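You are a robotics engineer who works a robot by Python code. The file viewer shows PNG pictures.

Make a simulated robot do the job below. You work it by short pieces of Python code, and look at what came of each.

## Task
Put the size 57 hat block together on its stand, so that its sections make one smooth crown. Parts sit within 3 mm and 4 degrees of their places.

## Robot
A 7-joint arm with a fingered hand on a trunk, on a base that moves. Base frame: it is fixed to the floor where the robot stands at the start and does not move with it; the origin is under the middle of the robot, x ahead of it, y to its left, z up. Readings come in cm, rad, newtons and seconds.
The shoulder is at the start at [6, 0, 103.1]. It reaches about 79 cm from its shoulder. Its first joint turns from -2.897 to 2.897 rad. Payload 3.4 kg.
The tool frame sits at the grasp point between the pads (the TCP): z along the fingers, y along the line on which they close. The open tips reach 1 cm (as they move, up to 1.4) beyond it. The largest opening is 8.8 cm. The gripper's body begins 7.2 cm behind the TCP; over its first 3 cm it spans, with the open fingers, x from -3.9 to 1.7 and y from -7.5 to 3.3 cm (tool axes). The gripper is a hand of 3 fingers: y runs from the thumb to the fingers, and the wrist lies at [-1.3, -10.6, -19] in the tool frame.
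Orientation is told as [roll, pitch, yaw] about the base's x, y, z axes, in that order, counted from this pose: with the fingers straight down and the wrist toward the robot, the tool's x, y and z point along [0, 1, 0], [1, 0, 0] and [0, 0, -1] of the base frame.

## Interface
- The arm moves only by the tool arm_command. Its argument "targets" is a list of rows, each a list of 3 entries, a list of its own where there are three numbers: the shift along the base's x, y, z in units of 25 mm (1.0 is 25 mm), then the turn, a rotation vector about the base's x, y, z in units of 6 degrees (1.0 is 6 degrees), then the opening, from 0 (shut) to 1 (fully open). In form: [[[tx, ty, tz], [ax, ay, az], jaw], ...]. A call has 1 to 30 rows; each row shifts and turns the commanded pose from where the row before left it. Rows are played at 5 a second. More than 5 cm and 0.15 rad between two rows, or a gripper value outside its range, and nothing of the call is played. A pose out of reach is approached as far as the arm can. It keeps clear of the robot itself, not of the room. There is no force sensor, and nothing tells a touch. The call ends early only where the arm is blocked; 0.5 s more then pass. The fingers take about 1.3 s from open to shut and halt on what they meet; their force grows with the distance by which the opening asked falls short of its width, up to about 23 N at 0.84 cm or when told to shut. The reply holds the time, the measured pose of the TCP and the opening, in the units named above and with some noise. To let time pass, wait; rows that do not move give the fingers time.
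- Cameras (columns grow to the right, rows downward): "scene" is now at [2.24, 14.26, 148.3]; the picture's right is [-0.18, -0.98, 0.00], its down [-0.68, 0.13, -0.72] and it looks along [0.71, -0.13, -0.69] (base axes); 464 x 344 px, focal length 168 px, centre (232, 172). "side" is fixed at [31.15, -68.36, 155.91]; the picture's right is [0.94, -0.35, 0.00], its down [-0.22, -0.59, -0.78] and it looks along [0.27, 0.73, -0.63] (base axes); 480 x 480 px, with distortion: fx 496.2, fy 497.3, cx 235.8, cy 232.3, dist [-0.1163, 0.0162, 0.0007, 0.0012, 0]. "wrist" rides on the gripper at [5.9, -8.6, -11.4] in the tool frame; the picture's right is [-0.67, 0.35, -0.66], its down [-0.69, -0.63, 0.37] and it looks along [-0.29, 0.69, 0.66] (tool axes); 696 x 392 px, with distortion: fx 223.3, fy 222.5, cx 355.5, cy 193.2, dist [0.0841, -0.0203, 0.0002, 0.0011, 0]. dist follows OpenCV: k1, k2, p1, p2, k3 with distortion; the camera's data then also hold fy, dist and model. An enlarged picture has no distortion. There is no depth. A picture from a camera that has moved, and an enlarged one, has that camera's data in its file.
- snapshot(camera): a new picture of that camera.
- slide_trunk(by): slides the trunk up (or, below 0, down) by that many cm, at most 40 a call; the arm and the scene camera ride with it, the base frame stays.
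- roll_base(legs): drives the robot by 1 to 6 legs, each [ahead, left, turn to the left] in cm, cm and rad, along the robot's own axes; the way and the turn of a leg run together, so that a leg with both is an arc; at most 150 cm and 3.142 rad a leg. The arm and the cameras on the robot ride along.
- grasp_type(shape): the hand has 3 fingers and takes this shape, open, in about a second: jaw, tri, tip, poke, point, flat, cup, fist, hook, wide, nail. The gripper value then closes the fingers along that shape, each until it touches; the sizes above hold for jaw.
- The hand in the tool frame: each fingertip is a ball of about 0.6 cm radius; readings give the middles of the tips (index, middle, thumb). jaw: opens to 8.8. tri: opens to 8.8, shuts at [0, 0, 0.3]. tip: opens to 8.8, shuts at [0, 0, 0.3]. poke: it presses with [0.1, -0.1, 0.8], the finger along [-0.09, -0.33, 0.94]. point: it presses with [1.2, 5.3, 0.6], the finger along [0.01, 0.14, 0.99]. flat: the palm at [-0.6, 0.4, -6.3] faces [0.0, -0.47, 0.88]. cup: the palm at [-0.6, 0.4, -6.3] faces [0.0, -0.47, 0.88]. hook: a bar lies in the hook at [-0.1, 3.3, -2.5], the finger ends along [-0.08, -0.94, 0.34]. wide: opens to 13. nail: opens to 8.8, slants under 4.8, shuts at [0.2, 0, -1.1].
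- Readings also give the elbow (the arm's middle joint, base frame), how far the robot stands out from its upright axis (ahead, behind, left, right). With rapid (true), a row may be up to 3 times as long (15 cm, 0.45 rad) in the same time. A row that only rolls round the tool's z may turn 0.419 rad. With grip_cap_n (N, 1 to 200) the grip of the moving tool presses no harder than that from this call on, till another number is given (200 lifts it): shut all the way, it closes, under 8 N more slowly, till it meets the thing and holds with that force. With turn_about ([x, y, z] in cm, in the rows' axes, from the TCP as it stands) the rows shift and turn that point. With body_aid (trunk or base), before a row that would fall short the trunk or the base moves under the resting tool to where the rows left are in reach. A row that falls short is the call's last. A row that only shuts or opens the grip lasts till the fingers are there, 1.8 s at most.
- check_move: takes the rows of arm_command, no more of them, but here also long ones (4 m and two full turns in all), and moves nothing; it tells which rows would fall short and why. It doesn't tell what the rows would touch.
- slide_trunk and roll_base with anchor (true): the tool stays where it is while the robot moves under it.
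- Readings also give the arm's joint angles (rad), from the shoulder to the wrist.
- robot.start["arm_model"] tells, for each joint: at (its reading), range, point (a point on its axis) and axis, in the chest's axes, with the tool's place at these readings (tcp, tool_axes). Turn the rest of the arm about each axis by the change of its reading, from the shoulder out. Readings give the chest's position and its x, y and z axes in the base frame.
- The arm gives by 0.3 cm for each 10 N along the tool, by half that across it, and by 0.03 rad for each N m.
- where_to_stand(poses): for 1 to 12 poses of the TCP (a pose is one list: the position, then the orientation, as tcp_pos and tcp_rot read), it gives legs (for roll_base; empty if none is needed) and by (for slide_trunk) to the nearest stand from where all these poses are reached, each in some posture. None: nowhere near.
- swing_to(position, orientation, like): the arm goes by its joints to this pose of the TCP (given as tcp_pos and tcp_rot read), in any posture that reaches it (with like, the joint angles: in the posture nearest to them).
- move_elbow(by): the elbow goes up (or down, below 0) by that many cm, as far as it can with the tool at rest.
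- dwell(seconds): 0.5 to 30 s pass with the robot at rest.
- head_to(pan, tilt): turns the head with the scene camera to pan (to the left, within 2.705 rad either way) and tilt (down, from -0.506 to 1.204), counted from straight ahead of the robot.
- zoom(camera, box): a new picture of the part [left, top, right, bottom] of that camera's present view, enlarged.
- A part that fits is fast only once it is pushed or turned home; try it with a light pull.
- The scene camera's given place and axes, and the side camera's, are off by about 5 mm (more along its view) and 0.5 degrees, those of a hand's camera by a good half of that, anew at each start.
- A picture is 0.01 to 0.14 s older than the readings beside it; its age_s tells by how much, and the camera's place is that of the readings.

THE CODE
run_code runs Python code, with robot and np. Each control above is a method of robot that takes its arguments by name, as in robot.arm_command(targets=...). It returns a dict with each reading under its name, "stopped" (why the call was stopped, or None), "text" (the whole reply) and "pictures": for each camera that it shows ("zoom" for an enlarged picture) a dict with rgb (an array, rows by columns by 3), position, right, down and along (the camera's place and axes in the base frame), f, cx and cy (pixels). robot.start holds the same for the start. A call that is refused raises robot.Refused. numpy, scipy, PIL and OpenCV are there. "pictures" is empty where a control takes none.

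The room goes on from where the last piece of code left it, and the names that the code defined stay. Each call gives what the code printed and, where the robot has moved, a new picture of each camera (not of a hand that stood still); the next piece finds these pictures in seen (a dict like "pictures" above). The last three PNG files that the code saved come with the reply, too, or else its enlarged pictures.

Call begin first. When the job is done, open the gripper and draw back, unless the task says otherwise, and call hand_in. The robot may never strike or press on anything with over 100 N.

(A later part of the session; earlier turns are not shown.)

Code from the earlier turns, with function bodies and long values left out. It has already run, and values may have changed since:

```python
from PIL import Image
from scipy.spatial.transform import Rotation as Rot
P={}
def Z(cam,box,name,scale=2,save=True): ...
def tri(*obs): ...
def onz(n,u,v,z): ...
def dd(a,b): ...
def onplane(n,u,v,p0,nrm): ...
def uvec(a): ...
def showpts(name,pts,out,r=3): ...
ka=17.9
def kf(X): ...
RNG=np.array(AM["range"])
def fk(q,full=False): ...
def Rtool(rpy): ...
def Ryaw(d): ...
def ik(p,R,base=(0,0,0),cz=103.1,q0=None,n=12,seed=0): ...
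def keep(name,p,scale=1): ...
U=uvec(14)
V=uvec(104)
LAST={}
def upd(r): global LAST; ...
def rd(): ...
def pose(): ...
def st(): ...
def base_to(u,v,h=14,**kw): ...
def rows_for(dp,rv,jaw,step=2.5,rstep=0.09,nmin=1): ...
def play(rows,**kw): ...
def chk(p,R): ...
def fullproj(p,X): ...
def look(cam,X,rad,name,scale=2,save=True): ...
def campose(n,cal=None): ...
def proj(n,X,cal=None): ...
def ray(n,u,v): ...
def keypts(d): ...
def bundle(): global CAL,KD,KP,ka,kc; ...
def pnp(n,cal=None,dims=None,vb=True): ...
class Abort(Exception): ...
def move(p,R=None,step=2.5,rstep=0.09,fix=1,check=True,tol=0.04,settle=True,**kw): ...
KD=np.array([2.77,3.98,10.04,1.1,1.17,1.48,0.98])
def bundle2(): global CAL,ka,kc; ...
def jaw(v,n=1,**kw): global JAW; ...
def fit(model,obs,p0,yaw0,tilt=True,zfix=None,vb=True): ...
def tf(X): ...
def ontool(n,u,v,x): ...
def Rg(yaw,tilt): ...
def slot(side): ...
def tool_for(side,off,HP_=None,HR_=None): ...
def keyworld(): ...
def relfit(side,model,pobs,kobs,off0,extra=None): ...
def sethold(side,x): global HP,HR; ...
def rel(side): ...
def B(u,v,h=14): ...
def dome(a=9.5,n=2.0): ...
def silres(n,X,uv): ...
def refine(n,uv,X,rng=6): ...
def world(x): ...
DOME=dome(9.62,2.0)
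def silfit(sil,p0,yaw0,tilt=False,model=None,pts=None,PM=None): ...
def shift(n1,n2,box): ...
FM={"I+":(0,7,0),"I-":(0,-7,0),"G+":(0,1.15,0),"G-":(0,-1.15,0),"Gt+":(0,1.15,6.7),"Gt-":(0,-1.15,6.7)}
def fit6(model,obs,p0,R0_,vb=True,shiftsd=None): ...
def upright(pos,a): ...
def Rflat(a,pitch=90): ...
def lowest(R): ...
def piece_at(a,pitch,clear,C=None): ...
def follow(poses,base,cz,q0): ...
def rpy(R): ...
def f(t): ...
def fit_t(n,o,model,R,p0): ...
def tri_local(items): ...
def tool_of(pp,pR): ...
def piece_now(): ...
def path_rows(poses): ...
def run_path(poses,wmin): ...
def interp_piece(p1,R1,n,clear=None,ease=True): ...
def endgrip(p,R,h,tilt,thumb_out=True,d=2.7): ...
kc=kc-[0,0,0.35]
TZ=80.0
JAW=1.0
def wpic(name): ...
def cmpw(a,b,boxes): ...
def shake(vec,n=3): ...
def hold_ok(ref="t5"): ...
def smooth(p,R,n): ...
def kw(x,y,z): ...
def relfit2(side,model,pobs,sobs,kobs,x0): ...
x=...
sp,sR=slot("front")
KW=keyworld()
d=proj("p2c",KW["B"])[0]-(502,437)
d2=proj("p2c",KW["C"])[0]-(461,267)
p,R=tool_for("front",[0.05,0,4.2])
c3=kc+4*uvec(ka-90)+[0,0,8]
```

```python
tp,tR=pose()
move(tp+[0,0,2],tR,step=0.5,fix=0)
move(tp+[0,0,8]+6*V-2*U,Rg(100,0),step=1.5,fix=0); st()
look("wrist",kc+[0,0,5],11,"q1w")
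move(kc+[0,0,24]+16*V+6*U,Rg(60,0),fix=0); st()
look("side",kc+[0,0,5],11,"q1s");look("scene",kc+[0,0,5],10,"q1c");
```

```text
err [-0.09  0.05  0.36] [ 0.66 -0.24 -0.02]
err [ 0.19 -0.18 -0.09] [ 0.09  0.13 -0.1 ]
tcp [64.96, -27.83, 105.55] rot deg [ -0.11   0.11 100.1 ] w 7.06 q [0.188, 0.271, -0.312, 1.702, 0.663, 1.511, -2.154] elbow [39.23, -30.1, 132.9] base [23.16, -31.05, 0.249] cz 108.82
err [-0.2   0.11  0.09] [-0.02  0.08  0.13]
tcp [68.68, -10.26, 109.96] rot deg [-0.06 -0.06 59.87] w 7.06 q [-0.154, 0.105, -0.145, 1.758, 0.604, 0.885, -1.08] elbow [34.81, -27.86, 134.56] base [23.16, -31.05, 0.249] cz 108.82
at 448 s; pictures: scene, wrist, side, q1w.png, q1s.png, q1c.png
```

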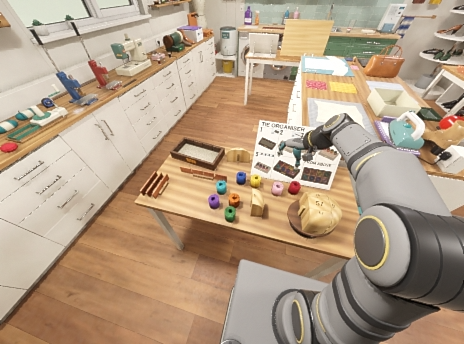

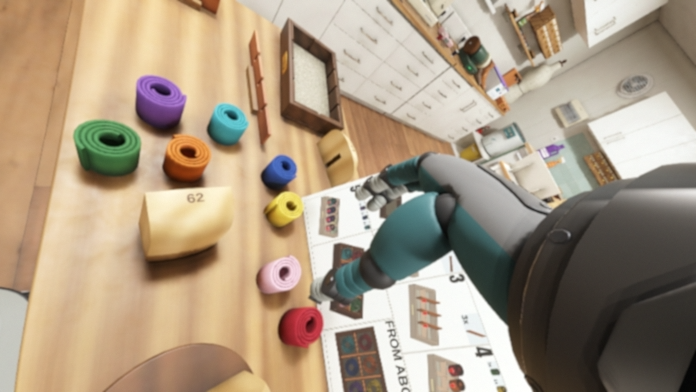

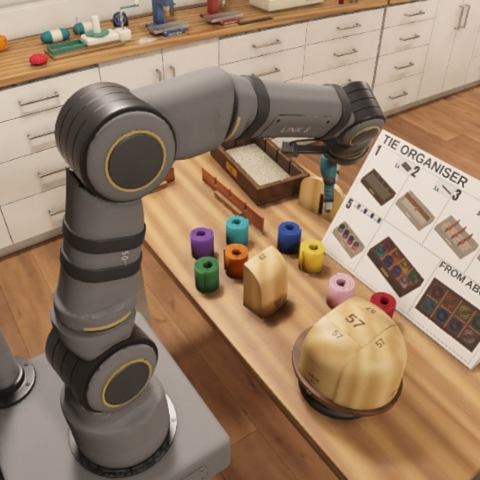

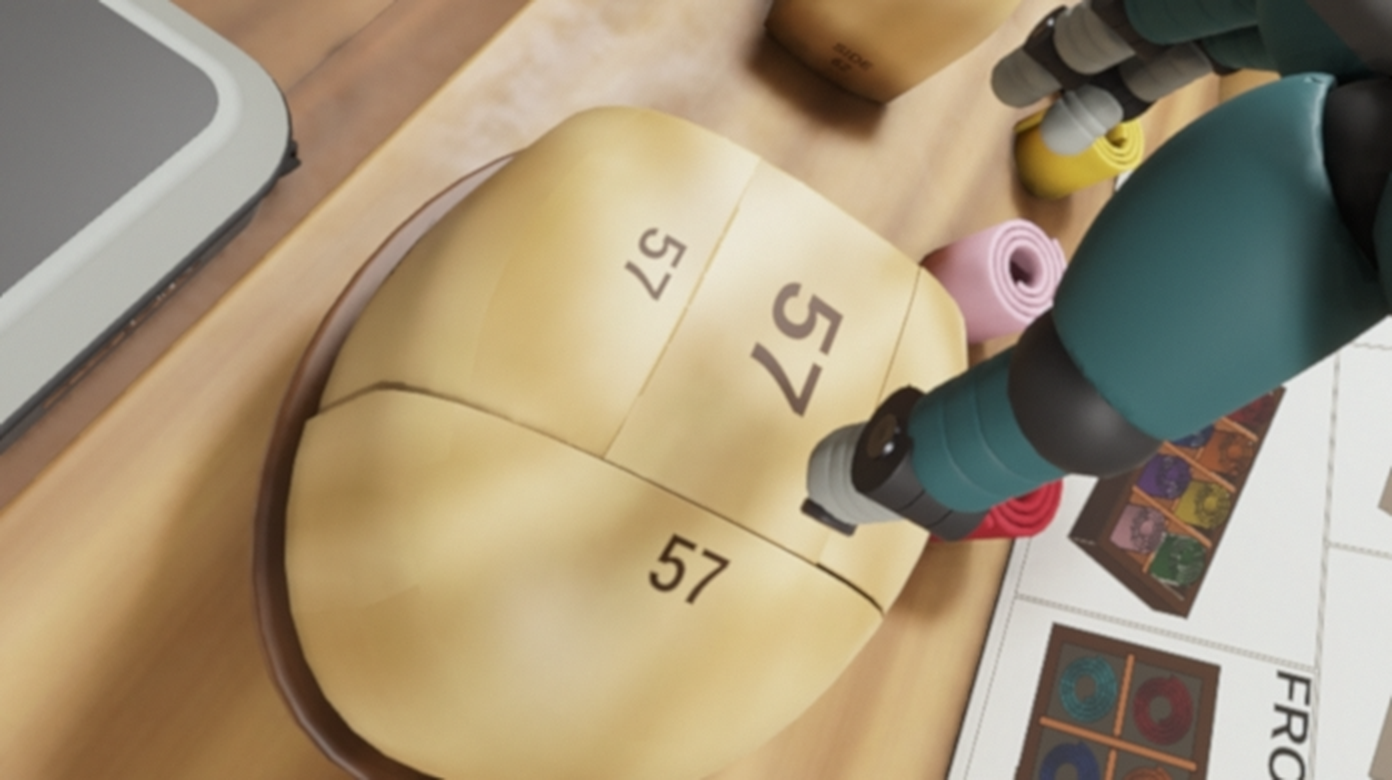

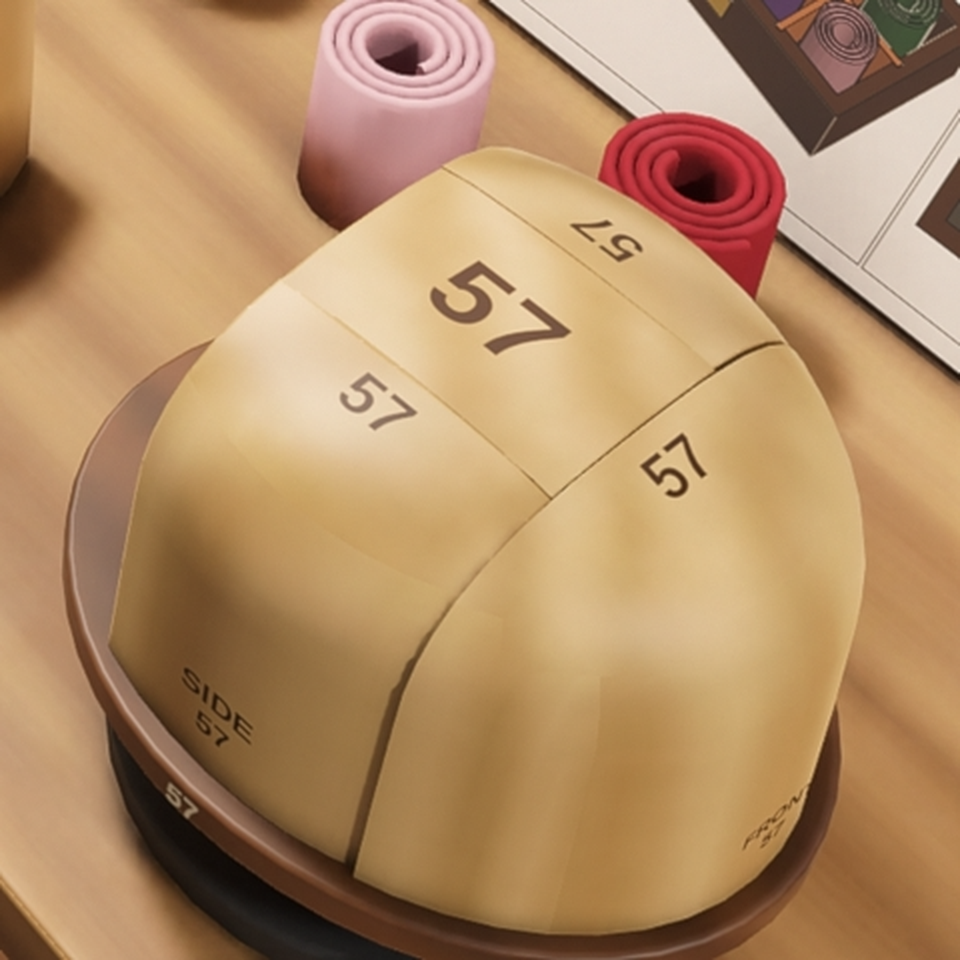

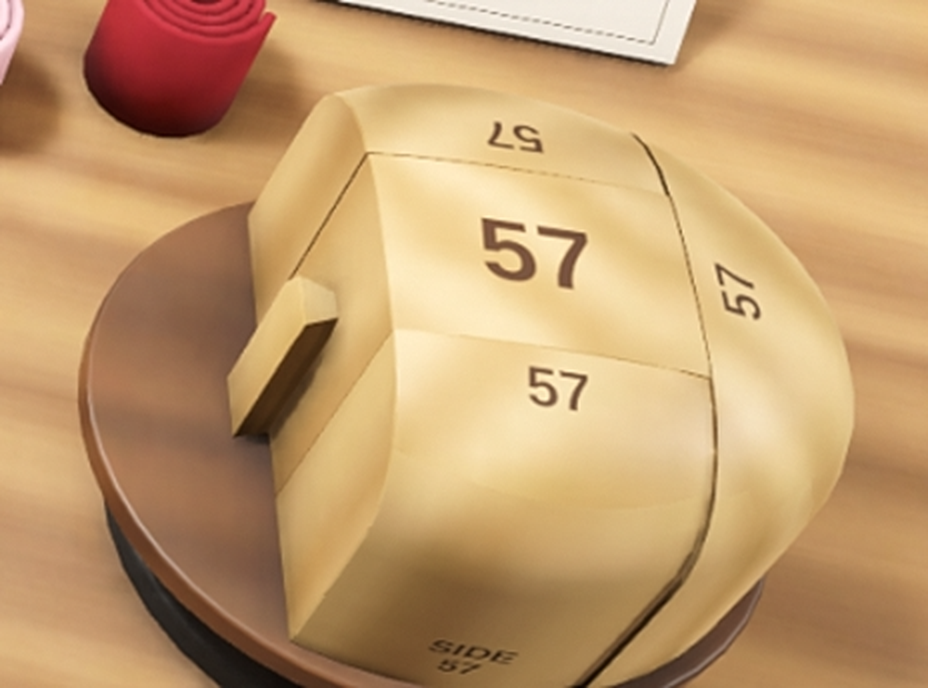

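```python
KM_={k:v for k,v in keypts(KD).items()}
p,R=fit(KM_,{"q1s":dict(A=(282,281),B=(551,498),C=(717,369),D=(442,167))},kc,ka,tilt=False,zfix=kc[2])
p2,R2=fit(KM_,{"p1s":dict(A=(149,327),B=(397,531),D=(299,225))},kc,ka,tilt=False,zfix=kc[2])
fit(KM_,{"q1w":dict(A=(760,157),B=(604,457),C=(817,565),D=(920,267))},kc,ka,tilt=False,zfix=kc[2])
print(kc,p-p2)
kc=kc+np.r_[(p-p2)[:2],0]; ka=ka+np.degrees(np.arctan2(R[1,0],R[0,0])-np.arctan2(R2[1,0],R2[0,0]))*0.5; print(kc,ka)
EXTRA={"nB":kw(-7.0,-3.98,0),"nA":kw(-7.0,3.98,0),"fC":kw(7.0,-3.98,0),"fD":kw(7.0,3.98,0)}
BM={"I+":(0,7,0),"I-":(0,-7,0),"G+":(0,.65,0),"G-":(0,-.65,0),"Gt+":(0,.65,6.72),"Gt-":(0,-.65,6.72)}
ob={"b_side":{"I+":(156,538),"G+":(386,662),"G-":(434,690),"Gt+":(419,402),"Gt-":(469,428)},"b_wrist":{"I+":(299,354),"I-":(842,719),"G+":(562,529),"G-":(612,565),"Gt+":(639,323),"Gt-":(692,361)}}
bp,bR=fit(BM,ob,np.array([85.7,17.6,80]),24.5,tilt=False,zfix=TZ); print(bp@U,bp@V)
sp,sR=slot("back")
gp,gR=endgrip(bp,bR,6.5,8,thumb_out=False)
path=[(gp,gR),(gp+[0,0,9],gR),(66*U-5*V+[0,0,100],Rg(50,8)),(62*U-25*V+[0,0,104],Rg(90,8)),endgrip(sp+sR@[2,0,9],sR,6.5,8,False),endgrip(sp+sR@[0,0,3.5],sR,6.5,8,False)]
for b,cz in [((15,-36),109),((15,-36),103),((17,-36),103),((17,-32),103),((17,-28),106),((17,-28),100)]:
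    o=follow(path,B(*b),cz,[-0.4,0.9,0,0.9,0,0.8,0]); mg=np.minimum(o[:,:7]-RNG[:,0],RNG[:,1]-o[:,:7]).min(1)
    print(b,cz,"margins",mg,"err",o[:,7].max().round(2),"j6",o[:,5],"j4",o[:,3])
```

```text
fit ['q1s'] [ 66.41 -26.78  86.1 ] yaw,tiltX,tiltY [18.83 -0.   -0.  ] rms 0.039
fit ['p1s'] [ 66.57 -27.13  86.07] yaw,tiltX,tiltY [17.92  0.   -0.  ] rms 0.010
fit ['q1w'] [ 66.35 -26.72  86.08] yaw,tiltX,tiltY [18.7 -0.  -0. ] rms 0.043
[ 66.53 -27.13  86.05] [-0.15  0.34  0.04]
[ 66.38 -26.78  86.05] 18.67706783460669
fit ['b_side', 'b_wrist'] [85.45 17.76 80.06] yaw,tiltX,tiltY [23.82 -0.   -0.  ] rms 0.159
87.21055791350855 -3.4369427086487065
(15, -36) 109 margins [0.21 0.21 1.16 0.87 0.74 0.69] err 8.06 j6 [0.65 0.77 0.67 1.06 1.23 1.12] j4 [0.24 0.24 1.4  1.69 1.83 1.87]
(15, -36) 103 margins [0.21 0.21 1.17 0.77 0.6  0.71] err 8.48 j6 [0.73 0.84 0.84 1.23 1.41 1.29] j4 [0.24 0.24 1.29 1.56 1.71 1.8 ]
(17, -36) 103 margins [0.21 0.21 1.17 0.8  0.61 0.68] err 7.21 j6 [0.78 0.89 0.8  1.21 1.39 1.28] j4 [0.24 0.24 1.39 1.65 1.8  1.89]
(17, -32) 103 margins [0.21 0.21 1.05 0.75 0.56 0.68] err 6.0 j6 [0.82 0.93 0.77 1.26 1.45 1.33] j4 [0.24 0.24 1.51 1.66 1.77 1.85]
(17, -28) 106 margins [0.21 0.21 0.9  0.77 0.59 0.7 ] err 4.61 j6 [0.81 0.94 0.66 1.23 1.42 1.31] j4 [0.24 0.24 1.67 1.72 1.78 1.82]
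(17, -28) 100 margins [0.21 0.21 1.02 0.61 0.42 0.54] err 5.38 j6 [0.9  1.   0.84 1.4  1.59 1.47] j4 [0.24 0.24 1.54 1.56 1.64 1.73]
at 448 s; pictures: none, as the robot has not moved
```

```python
ip,iR=58.5*U+12*V+[0,0,TZ],Rot.from_euler("z",106,degrees=True).as_matrix()
path=[(gp,gR),(gp+[0,0,9.5],gR),(gp+[0,0,9.5]-12*U+5*V,gR),endgrip(ip+[0,0,9.5],iR,6.5,8,False),endgrip(ip,iR,6.5,8,False)]
for b,cz in [((17,-4),103),((17,-4),97)]:
    o=follow(path,B(*b),cz,[0,0.9,0,0.9,0,0.8,0]); mg=np.minimum(o[:,:7]-RNG[:,0],RNG[:,1]-o[:,:7]).min(1)
    print(b,cz,"margins",mg,"err",o[:,7].max().round(2),"j6",o[:,5],"j4",o[:,3])
move(62*U-30*V+[0,0,112],Rg(24,0),fix=0)
base_to(17,-4); 
upd(robot.slide_trunk(by=-8,anchor=True)); st()
upd(robot.head_to(pan=0.1,tilt=0.8))
jaw(1.0,grip_cap_n=20)
move(gp+[0,0,14]-9*U,gR,fix=0); st()
look("wrist",bp+[0,0,5],9.5,"r1");look("side",bp+[0,0,6],10,"r1s");
```

```text
(17, -4) 103 margins [0.21 0.21 1.23 0.75 0.65] err 2.23 j6 [0.98 1.1  0.74 0.99 0.74] j4 [0.24 0.24 1.33 1.82 1.92]
(17, -4) 97 margins [0.21 0.21 1.09 0.84 0.7 ] err 3.3 j6 [1.06 1.15 0.91 1.17 0.9 ] j4 [0.24 0.24 1.19 1.7  1.87]
err [ 0.03  0.01 -0.2 ] [-0.06  0.28 -0.12]
base u,v,h 16.70846632503389 -4.124663994219243 14.209353319244416
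tcp [61.58, 17.19, 112.27] rot deg [-0.06 -0.23 23.66] w 7.06 q [-0.152, -0.133, -0.059, 1.684, 0.049, 0.942, -0.094] elbow [23.35, 1.47, 127.38] base [17.22, 0.02, 0.248] cz 100.95
jaw 1.0 w 8.64 [[0.52, 4.93, 0.18], [-0.83, 4.97, 0.25], [0.03, -5.04, 0.12]]
err [-0.17  0.1   0.24] [-0.14  0.04 -0.06]
tcp [79.36, 16.58, 100.32] rot deg [ 0.11  7.91 23.89] w 8.64 q [-0.014, 0.703, -0.096, 0.913, 0.197, 1.035, -0.274] elbow [42.07, 6.27, 118.58] base [17.22, 0.02, 0.248] cz 100.96
at 460 s; pictures: scene, wrist, side, r1.png, r1s.png
```

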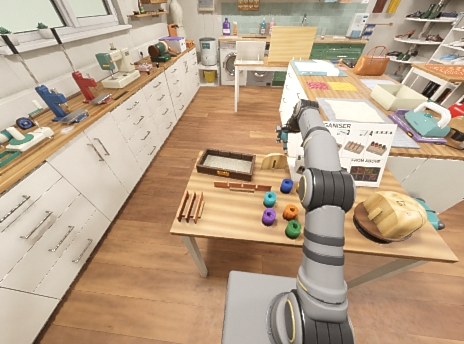

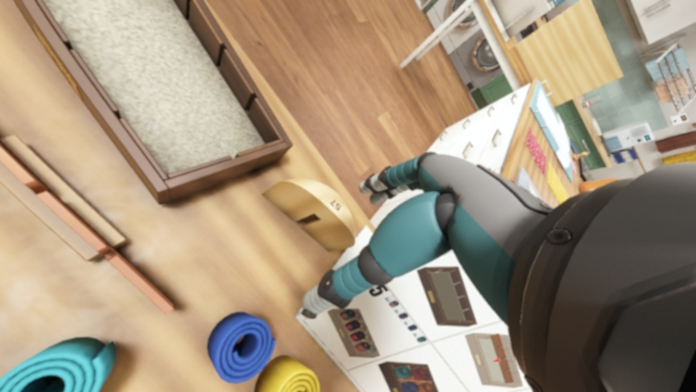

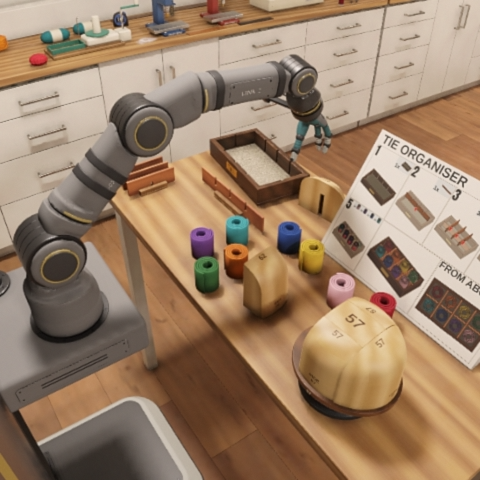

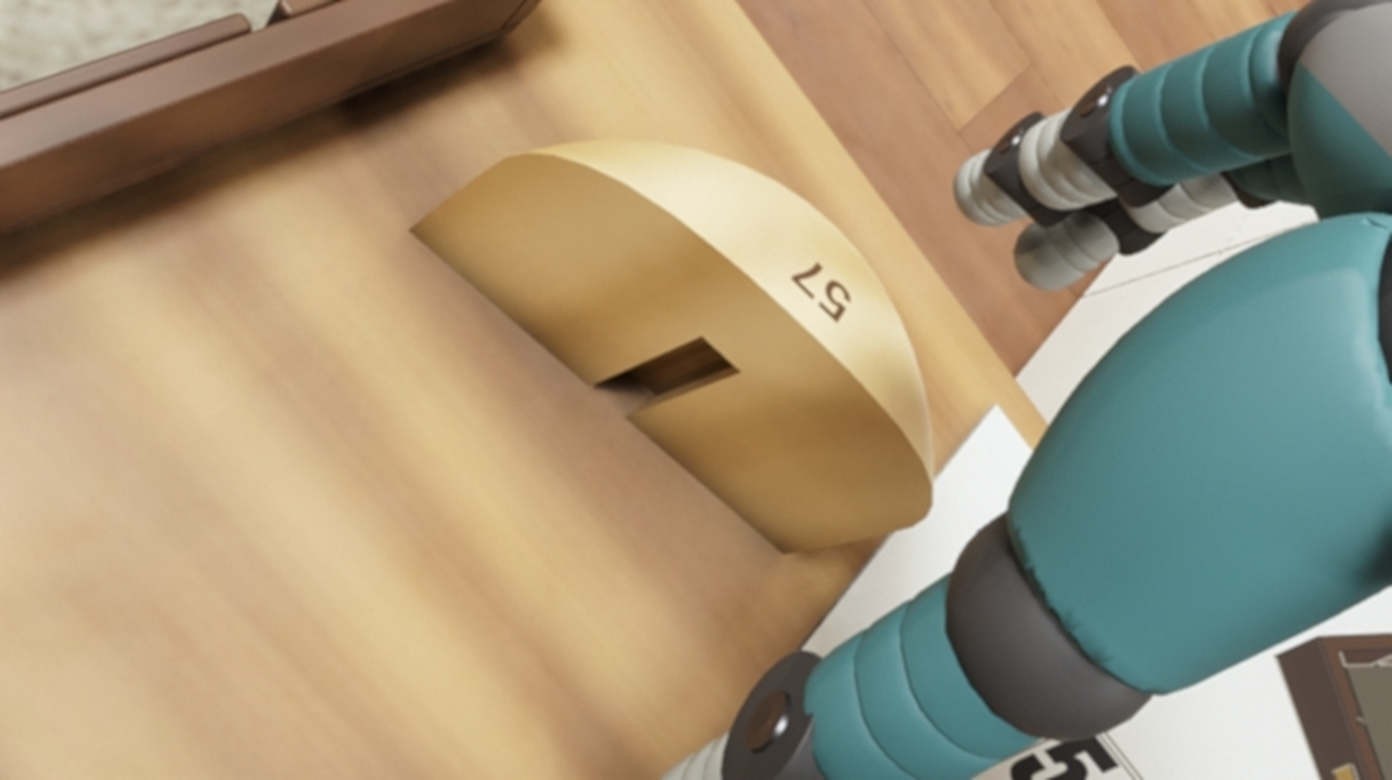

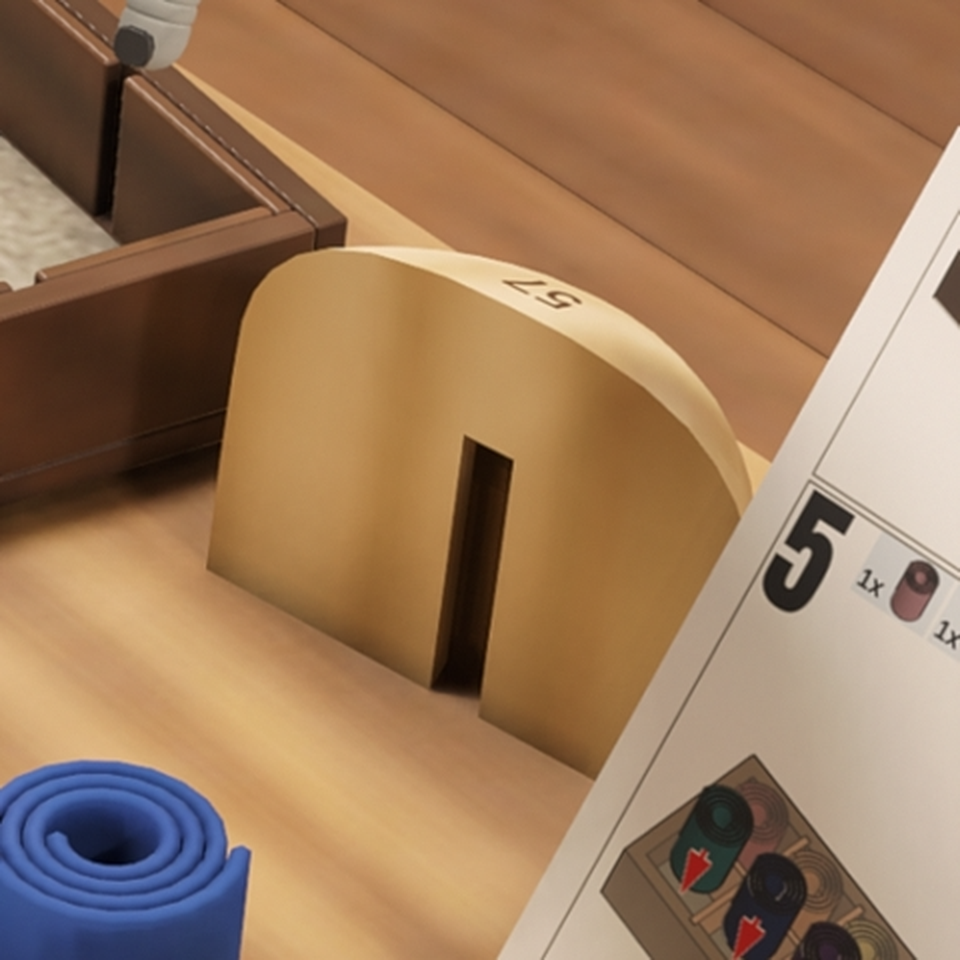

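```python
bp,bR=fit(BM,{"r1":{"I+":(410,230),"I-":(783,552),"G+":(593,386),"G-":(626,417),"Gt+":(703,337),"Gt-":(740,372)}},bp,24,tilt=False)
print("box top",tri(("r1s",346,216),("w_scene",388,394)), bp@U,bp@V)
gp,gR=endgrip(bp,bR,6.8,8,thumb_out=False,d=2.65)
path=[(gp,gR),(gp+[0,0,9.5],gR),(gp+[0,0,9.5]-12*U+5*V,gR),endgrip(ip+[0,0,9.5],iR,6.8,8,False),endgrip(ip,iR,6.8,8,False)]
for b,cz in [((23,-4),101),((23,-4),105)]:
    o=follow(path,B(*b),cz,[0,0.9,0,0.9,0,0.8,0]); mg=np.minimum(o[:,:7]-RNG[:,0],RNG[:,1]-o[:,:7]).min(1)
    print(b,cz,"margins",mg,"err",o[:,7].max().round(2),"j6",o[:,5],"j4",o[:,3])
base_to(23,-4,anchor=True); st()
print(robot.check_move(targets=path_rows(path))["text"])
```

```text
fit ['r1'] [85.84 18.35 79.44] yaw,tiltX,tiltY [24.34  0.   -0.  ] rms 0.028
box top (array([87.64, 28.53, 85.68]), [0.25, 0.25]) 87.7246821243031 -2.9614182381433873
(23, -4) 101 margins [0.9  0.69 0.95 0.54 0.41] err 0.0 j6 [0.75 1.01 0.68 1.03 0.76] j4 [0.94 0.73 1.62 2.03 2.16]
(23, -4) 105 margins [0.93 0.81 0.88 0.47 0.39] err 0.0 j6 [0.66 0.89 0.57 0.91 0.64] j4 [0.97 0.85 1.68 2.1  2.18]
base u,v,h 23.02381351259073 -3.6792541822282905 13.980170201192086
tcp [79.37, 16.87, 100.28] rot deg [ 0.06  7.73 23.89] w 8.64 q [-0.026, 0.4, -0.093, 1.379, 0.19, 0.874, -0.307] elbow [42.11, 6.63, 123.39] base [23.23, 2.0, 0.244] cz 100.98
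every row is in reach
fingertips at the last pose, as now bent (base frame): [[51.3, 32.8, 86.0], [52.7, 33.3, 85.8], [54.5, 23.5, 87.4]]
at 462 s; pictures: scene, wrist, side
```

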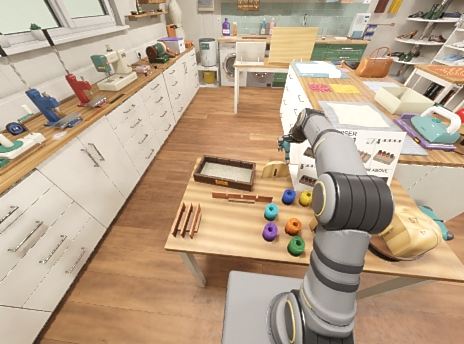

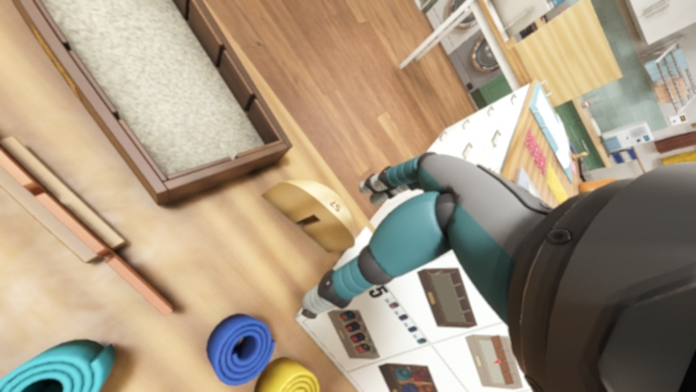

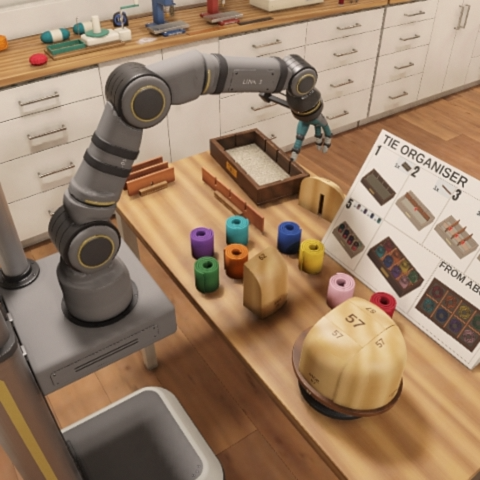

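```python
o={"I+":(410,230),"I-":(783,552),"G+":(593,386),"G-":(626,417)}
pts={k:onz("r1",*v,TZ) for k,v in o.items()}; print(dd(pts["I+"],pts["I-"]),dd(pts["G+"],pts["G-"]),(pts["I+"]+pts["I-"])/2,(pts["G+"]+pts["G-"])/2)
bp=(pts["I+"]+pts["I-"])/2
for uv in [(703,337),(740,372)]: print(bR.T@(onplane("r1",*uv,bp,bR[:,0])-bp))
gp,gR=endgrip(bp,bR,6.8,8,thumb_out=False,d=2.65)
move(gp+[0,0,8]-2*U,gR,fix=0); st()
look("wrist",bp+[0,0,5],9,"r2");
```

```text
(np.float64(13.76), np.float64(-65.7)) (np.float64(1.27), np.float64(-68.1)) [85.56 18.41 80.  ] [85.6  18.34 80.  ]
[0.   0.58 6.61]
[ 0.   -0.68  6.56]
err [-0.07  0.14 -0.13] [-0.02 -0.22  0.  ]
tcp [86.1, 18.87, 94.93] rot deg [ 0.11  8.19 24.35] w 8.64 q [-0.016, 0.75, -0.079, 1.007, 0.201, 0.897, -0.297] elbow [48.77, 8.35, 117.43] base [23.22, 2.0, 0.244] cz 100.98
at 464 s; pictures: scene, wrist, side, r2.png
```

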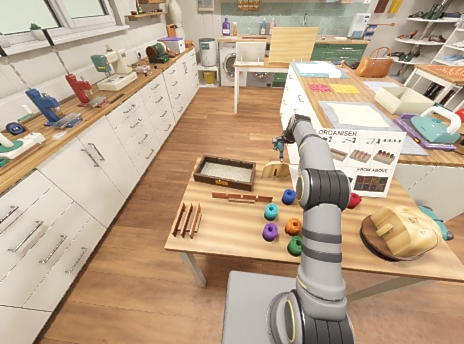

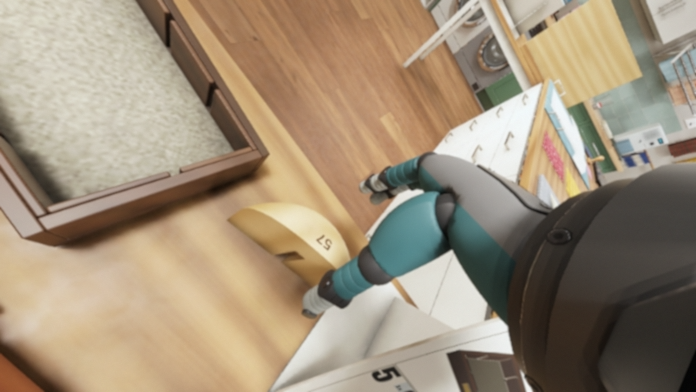

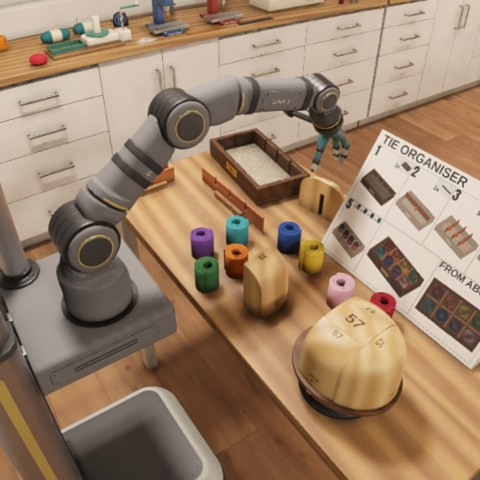

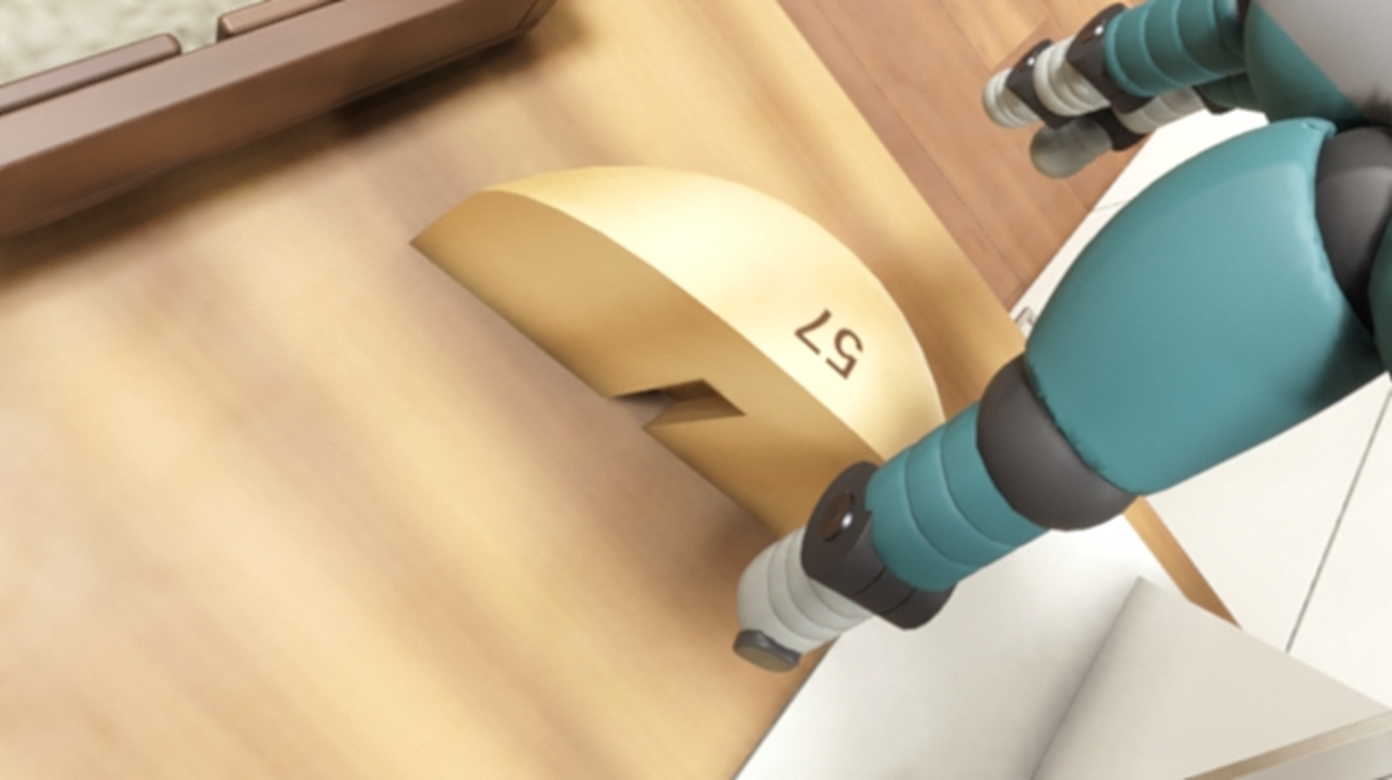

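```python
bp2,bR2=fit(BM,{"r2":{"I+":(409,243),"G+":(607,398),"G-":(643,428),"Gt+":(706,379),"Gt-":(746,416)}},bp,24,tilt=False)
bp3,bR3=fit(BM,{"r1":{"I+":(410,230),"I-":(783,552),"G+":(593,386),"G-":(626,417),"Gt+":(703,337),"Gt-":(740,372)},"r2":{"I+":(409,243),"G+":(607,398),"G-":(643,428),"Gt+":(706,379),"Gt-":(746,416)}},bp,24,tilt=False)
for n in ["r1","r2"]: q=P[n]; print(q["R"].T@(q["position"]-q["tcp"]))
bq=np.array([bp2[0],bp2[1],bp2[2]]); 
gp,gR=endgrip(bq+bR2@[0,0.1,0],bR,6.85,8,thumb_out=False,d=2.65)
move(gp+[0,0,5],gR,fix=0)
move(gp,gR,step=0.7); st()
jaw(0.76)
look("wrist",bp+[0,0,5],9,"r3");look("side",bp+[0,0,7],7,"r3s");
```

```text
fit ['r2'] [85.61 18.14 79.73] yaw,tiltX,tiltY [24.34 -0.   -0.  ] rms 0.033
fit ['r1', 'r2'] [85.58 18.26 79.89] yaw,tiltX,tiltY [24.51  0.   -0.01] rms 0.094
[  6.02  -8.41 -11.32]
[  5.89  -8.65 -11.27]
err [ 0.03 -0.16  0.  ] [-0.02 -0.22  0.  ]
  fix [0.03 0.02 0.02] [-0.18  0.4  -0.07]
err [0.11 0.08 0.02] [ 0.08 -0.05 -0.13]
tcp [87.88, 19.24, 86.56] rot deg [-0.06  8.08 24.47] w 8.08 q [0.002, 0.929, -0.056, 0.972, 0.211, 0.756, -0.323] elbow [51.42, 9.01, 113.74] base [23.22, 2.0, 0.244] cz 100.98
jaw 0.76 w 6.55 [[0.46, 3.86, 0.41], [-0.87, 3.99, 0.3], [0.03, -4.05, 0.17]]
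at 471 s; pictures: scene, wrist, side, r3.png, r3s.png
```

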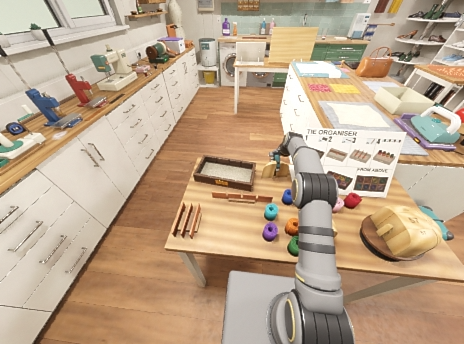

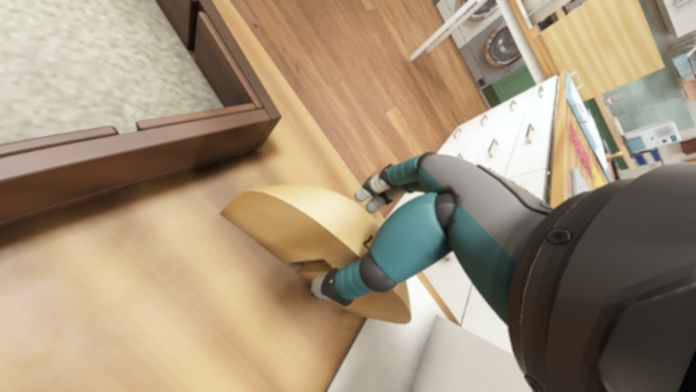

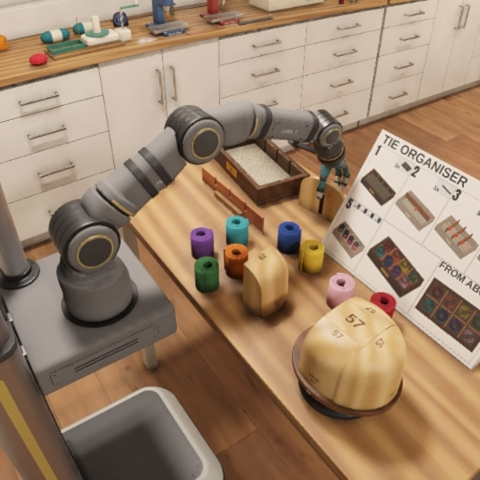

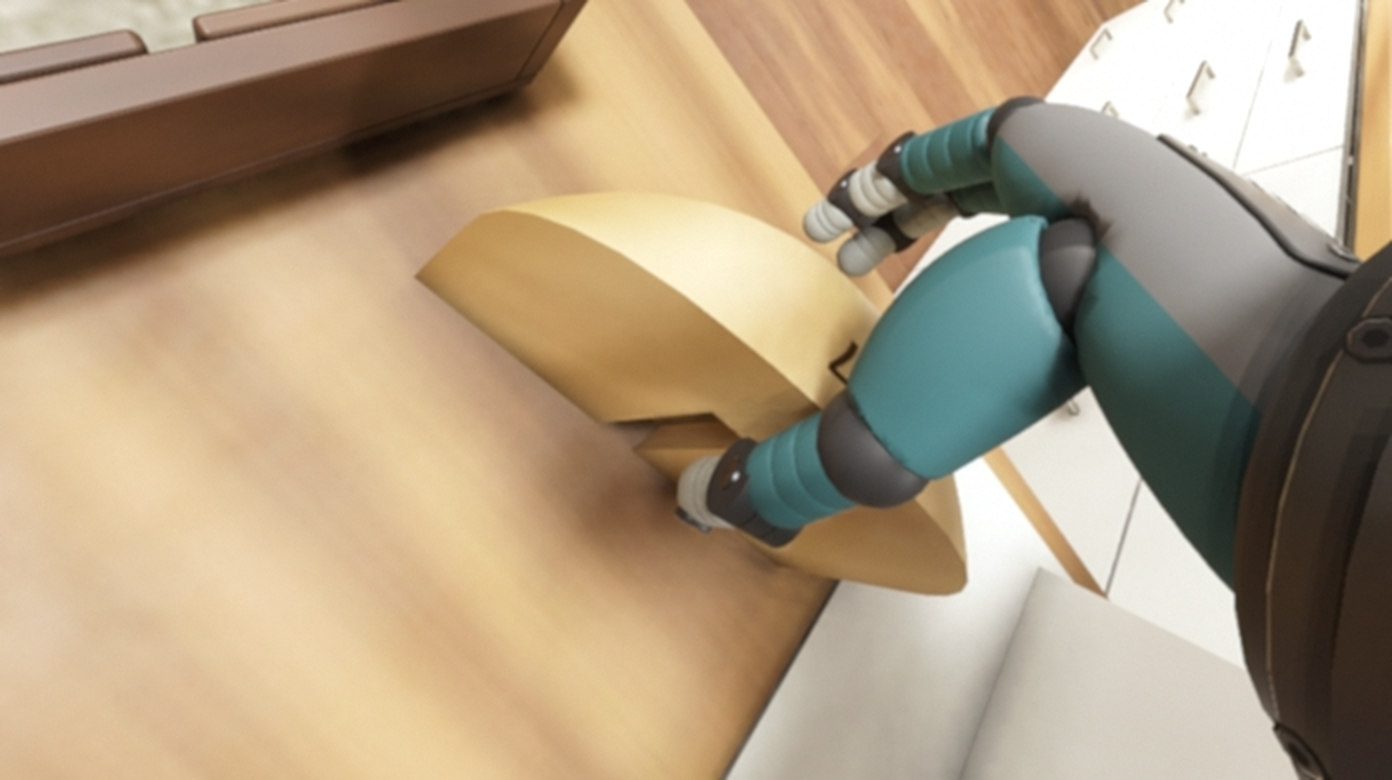

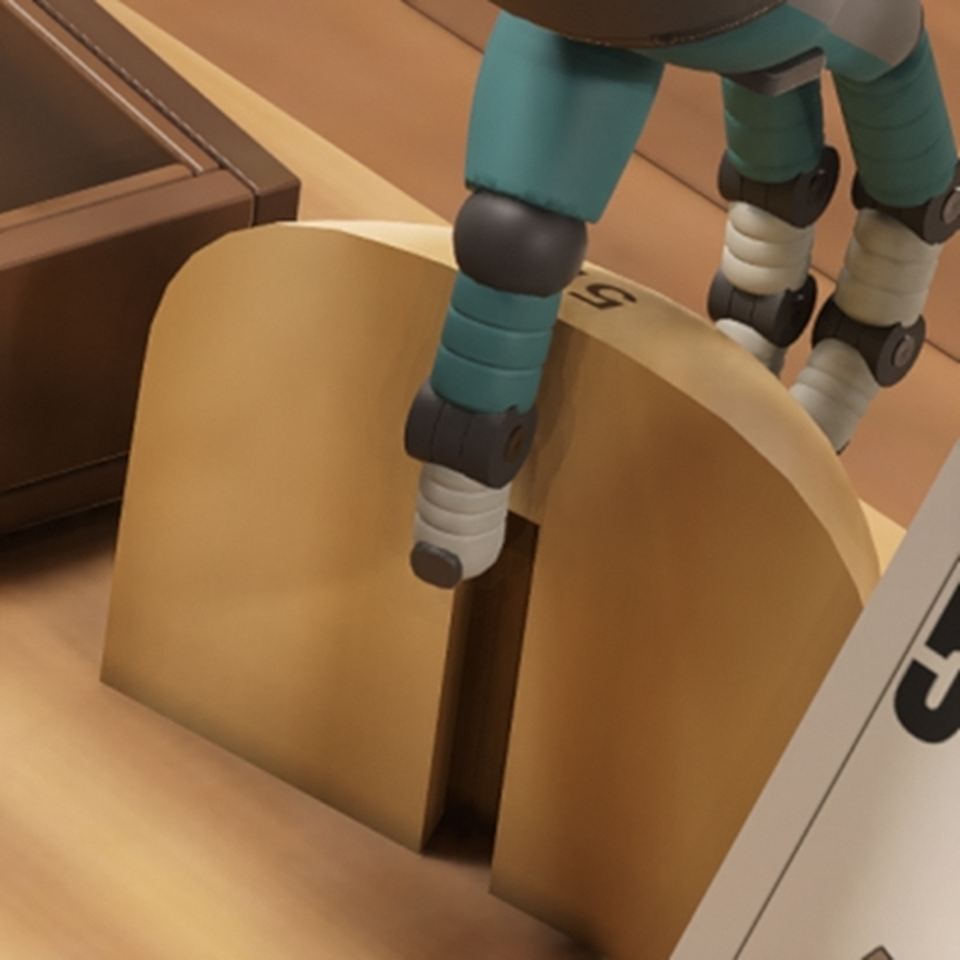

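```python
pw,Rw=fit(BM,{"r3":{"I+":(414,275),"G+":(602,422),"G-":(634,451),"Gt+":(713,413)}},bp,24,tilt=False)
ps,Rs=fit(BM,{"r3s":{"I+":(101,680),"G+":(421,853),"G-":(488,892),"Gt-":(540,526)}},bp,24,tilt=False)
print("thumb",tri_local([("r3s",(460,535),ps,Rs),("r3",(708,488),pw,Rw)]))
tp,tR=pose()
for t in LAST["fingertips"]: print(Rw.T@(tp+tR@np.array(t)-pw))
sil={"r2":(bp2,bR2,[(540,175),(600,166),(660,168),(720,179),(780,203),(840,243),(890,298),(925,360)]),"r3":(pw,Rw,[(560,197),(620,192),(680,196),(740,213),(790,237),(850,283)]),
"r1":(*fit(BM,{"r1":{"I+":(410,230),"I-":(783,552),"G+":(593,386),"G-":(626,417),"Gt+":(703,337),"Gt-":(740,372)}},bp,24,tilt=False,vb=False),[(600,140),(660,143),(720,157),(780,185),(840,232),(885,290),(915,360),(930,430)])}
for a in [8.6,9.0,9.3,9.62]:
    D=dome(a,2.0); print(a,[np.round((silres(n,D@R.T+p,uv)*np.linalg.norm(p+[0,0,8]-P[n]["position"])/P[n]["f"]/2).mean(),2) for n,(p,R,uv) in sil.items()])
```

```text
fit ['r3'] [85.55 18.26 79.85] yaw,tiltX,tiltY [24.23 -0.   -0.  ] rms 0.041
fit ['r3s'] [85.85 18.32 79.93] yaw,tiltX,tiltY [24.1  0.   0. ] rms 0.009
thumb (array([-1.26, -0.08,  6.84]), [0.06, 0.06])
[6.29 0.41 5.75]
[ 6.44 -0.92  5.84]
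[-1.5  -0.05  7.11]
8.6 [np.float64(0.01), np.float64(-0.03), np.float64(0.03)]
9.0 [np.float64(-0.19), np.float64(-0.21), np.float64(-0.14)]
9.3 [np.float64(-0.33), np.float64(-0.33), np.float64(-0.27)]
9.62 [np.float64(-0.49), np.float64(-0.46), np.float64(-0.4)]
at 471 s; pictures: none, as the robot has not moved
```

```python
DOMEF=DOME; DOME=dome(8.6,2.0)
tp,tR=pose()
move(tp+Rw@[-0.35,0.1,0.12],gR,step=0.15,fix=0); st()
jaw(0.1,n=4,grip_cap_n=5); jaw(0.0,grip_cap_n=18); st()
look("side",bp+[0,0,7],7,"r4s")
tp,tR=pose(); HP,HR=tR.T@(pw-tp),tR.T@Rw
wpic("t0")
move(tp+[0,0,1.0],tR,step=0.2,fix=0); print(LAST["gripper_width"],LAST["fingertips"]); wpic("t1")
look("side",bp+[0,0,7],7,"r5s")
Image.fromarray(np.vstack([P["t0"]["rgb"],P["t1"]["rgb"]])).save("cmp.png")
```

```text
err [-0.07  0.02 -0.12] [ 0.08 -0.05 -0.13]
tcp [87.59, 19.17, 86.79] rot deg [-0.06  8.08 24.47] w 6.55 q [0.0, 0.908, -0.056, 1.005, 0.213, 0.744, -0.325] elbow [51.25, 8.61, 114.31] base [23.22, 2.0, 0.244] cz 100.98
jaw 0.1 w 3.99 [[0.53, 2.45, 0.4], [-0.9, 2.54, 0.23], [-0.01, -2.81, 0.19]]
jaw 0.0 w 3.64 [[0.59, 2.41, 0.35], [-0.93, 2.34, 0.22], [0.05, -2.54, 0.26]]
tcp [87.63, 19.17, 86.82] rot deg [ 0.    7.85 24.47] w 3.64 q [0.0, 0.906, -0.056, 1.009, 0.213, 0.738, -0.326] elbow [51.22, 8.57, 113.98] base [23.22, 2.0, 0.244] cz 100.98
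err [-0.03  0.03  0.16] [0. 0. 0.]
2.98 [[0.55, 1.99, 0.35], [-0.9, 1.95, 0.33], [0.11, -1.98, 0.16]]
at 478 s; pictures: scene, wrist, side, r4s.png, r5s.png, cmp.png
```

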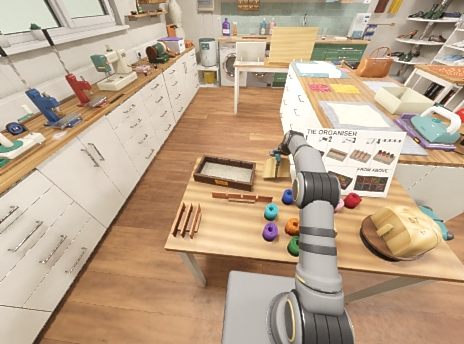

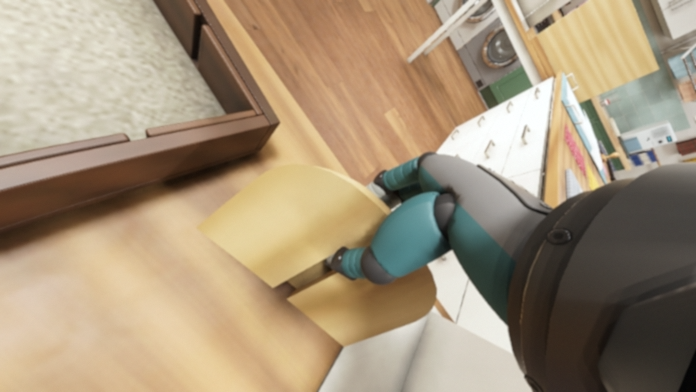

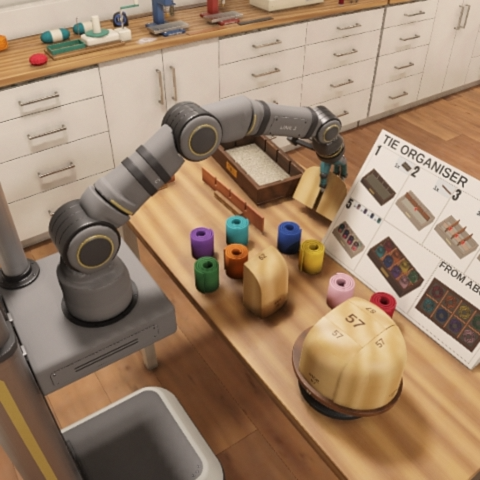

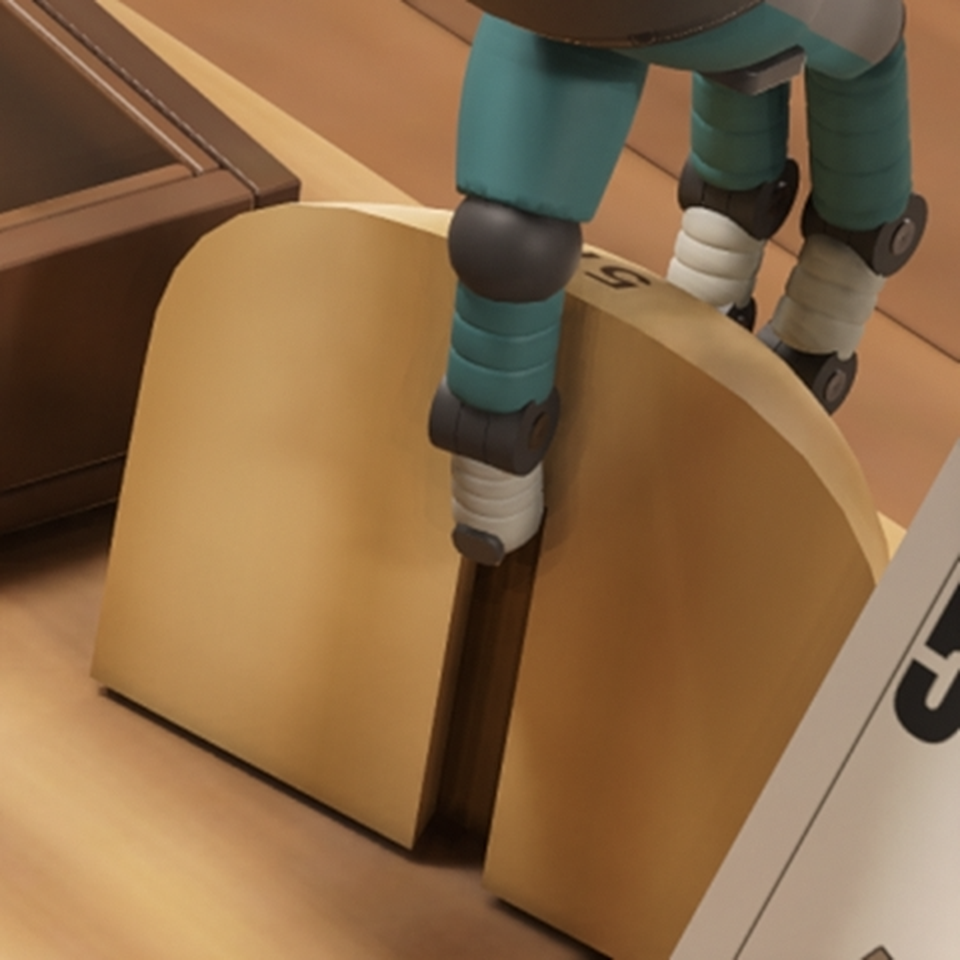

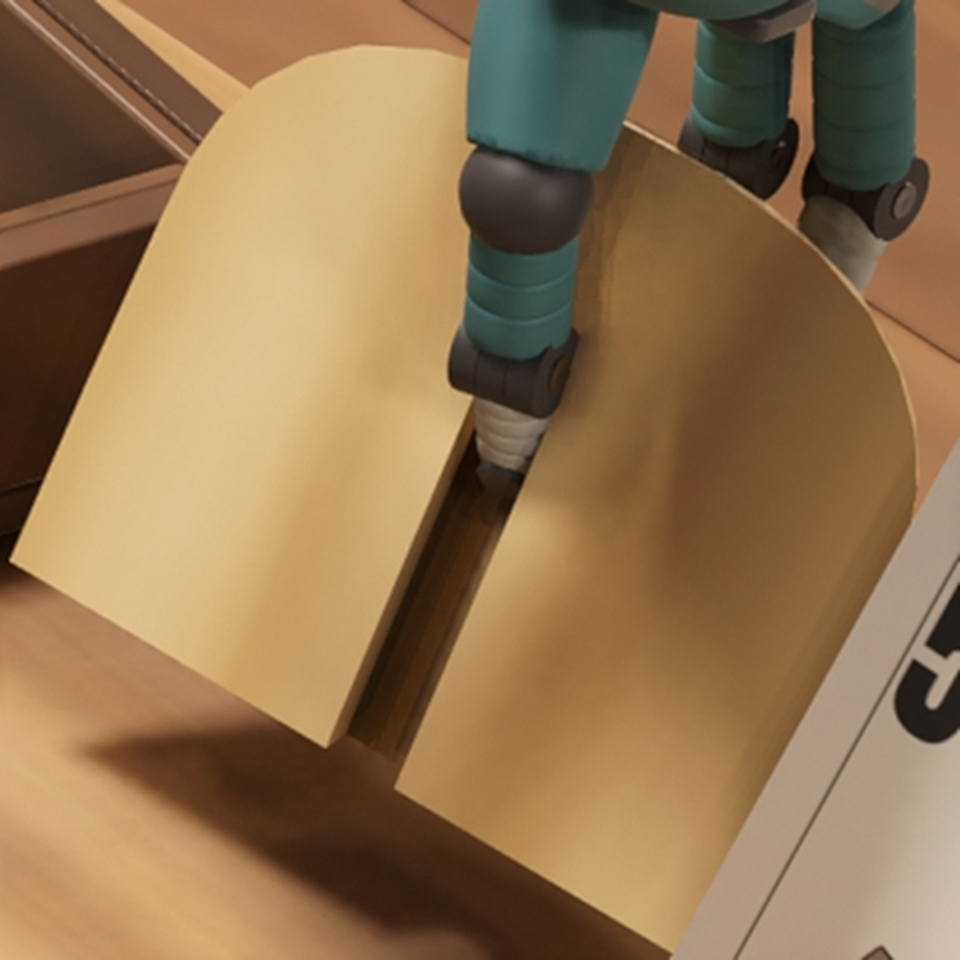

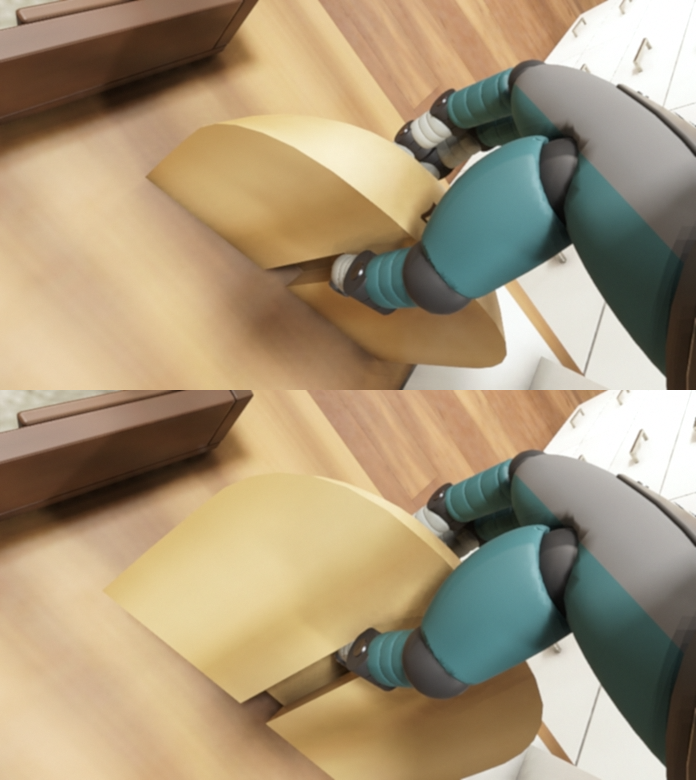

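```python
look("wrist",bp+[-1,0,6],10,"r5")
print(LAST["fingertips"],LAST["gripper_width"])
```

```text
[[0.55, 1.99, 0.35], [-0.9, 1.95, 0.33], [0.11, -1.98, 0.16]] 2.98
at 478 s; pictures: r5.png
```

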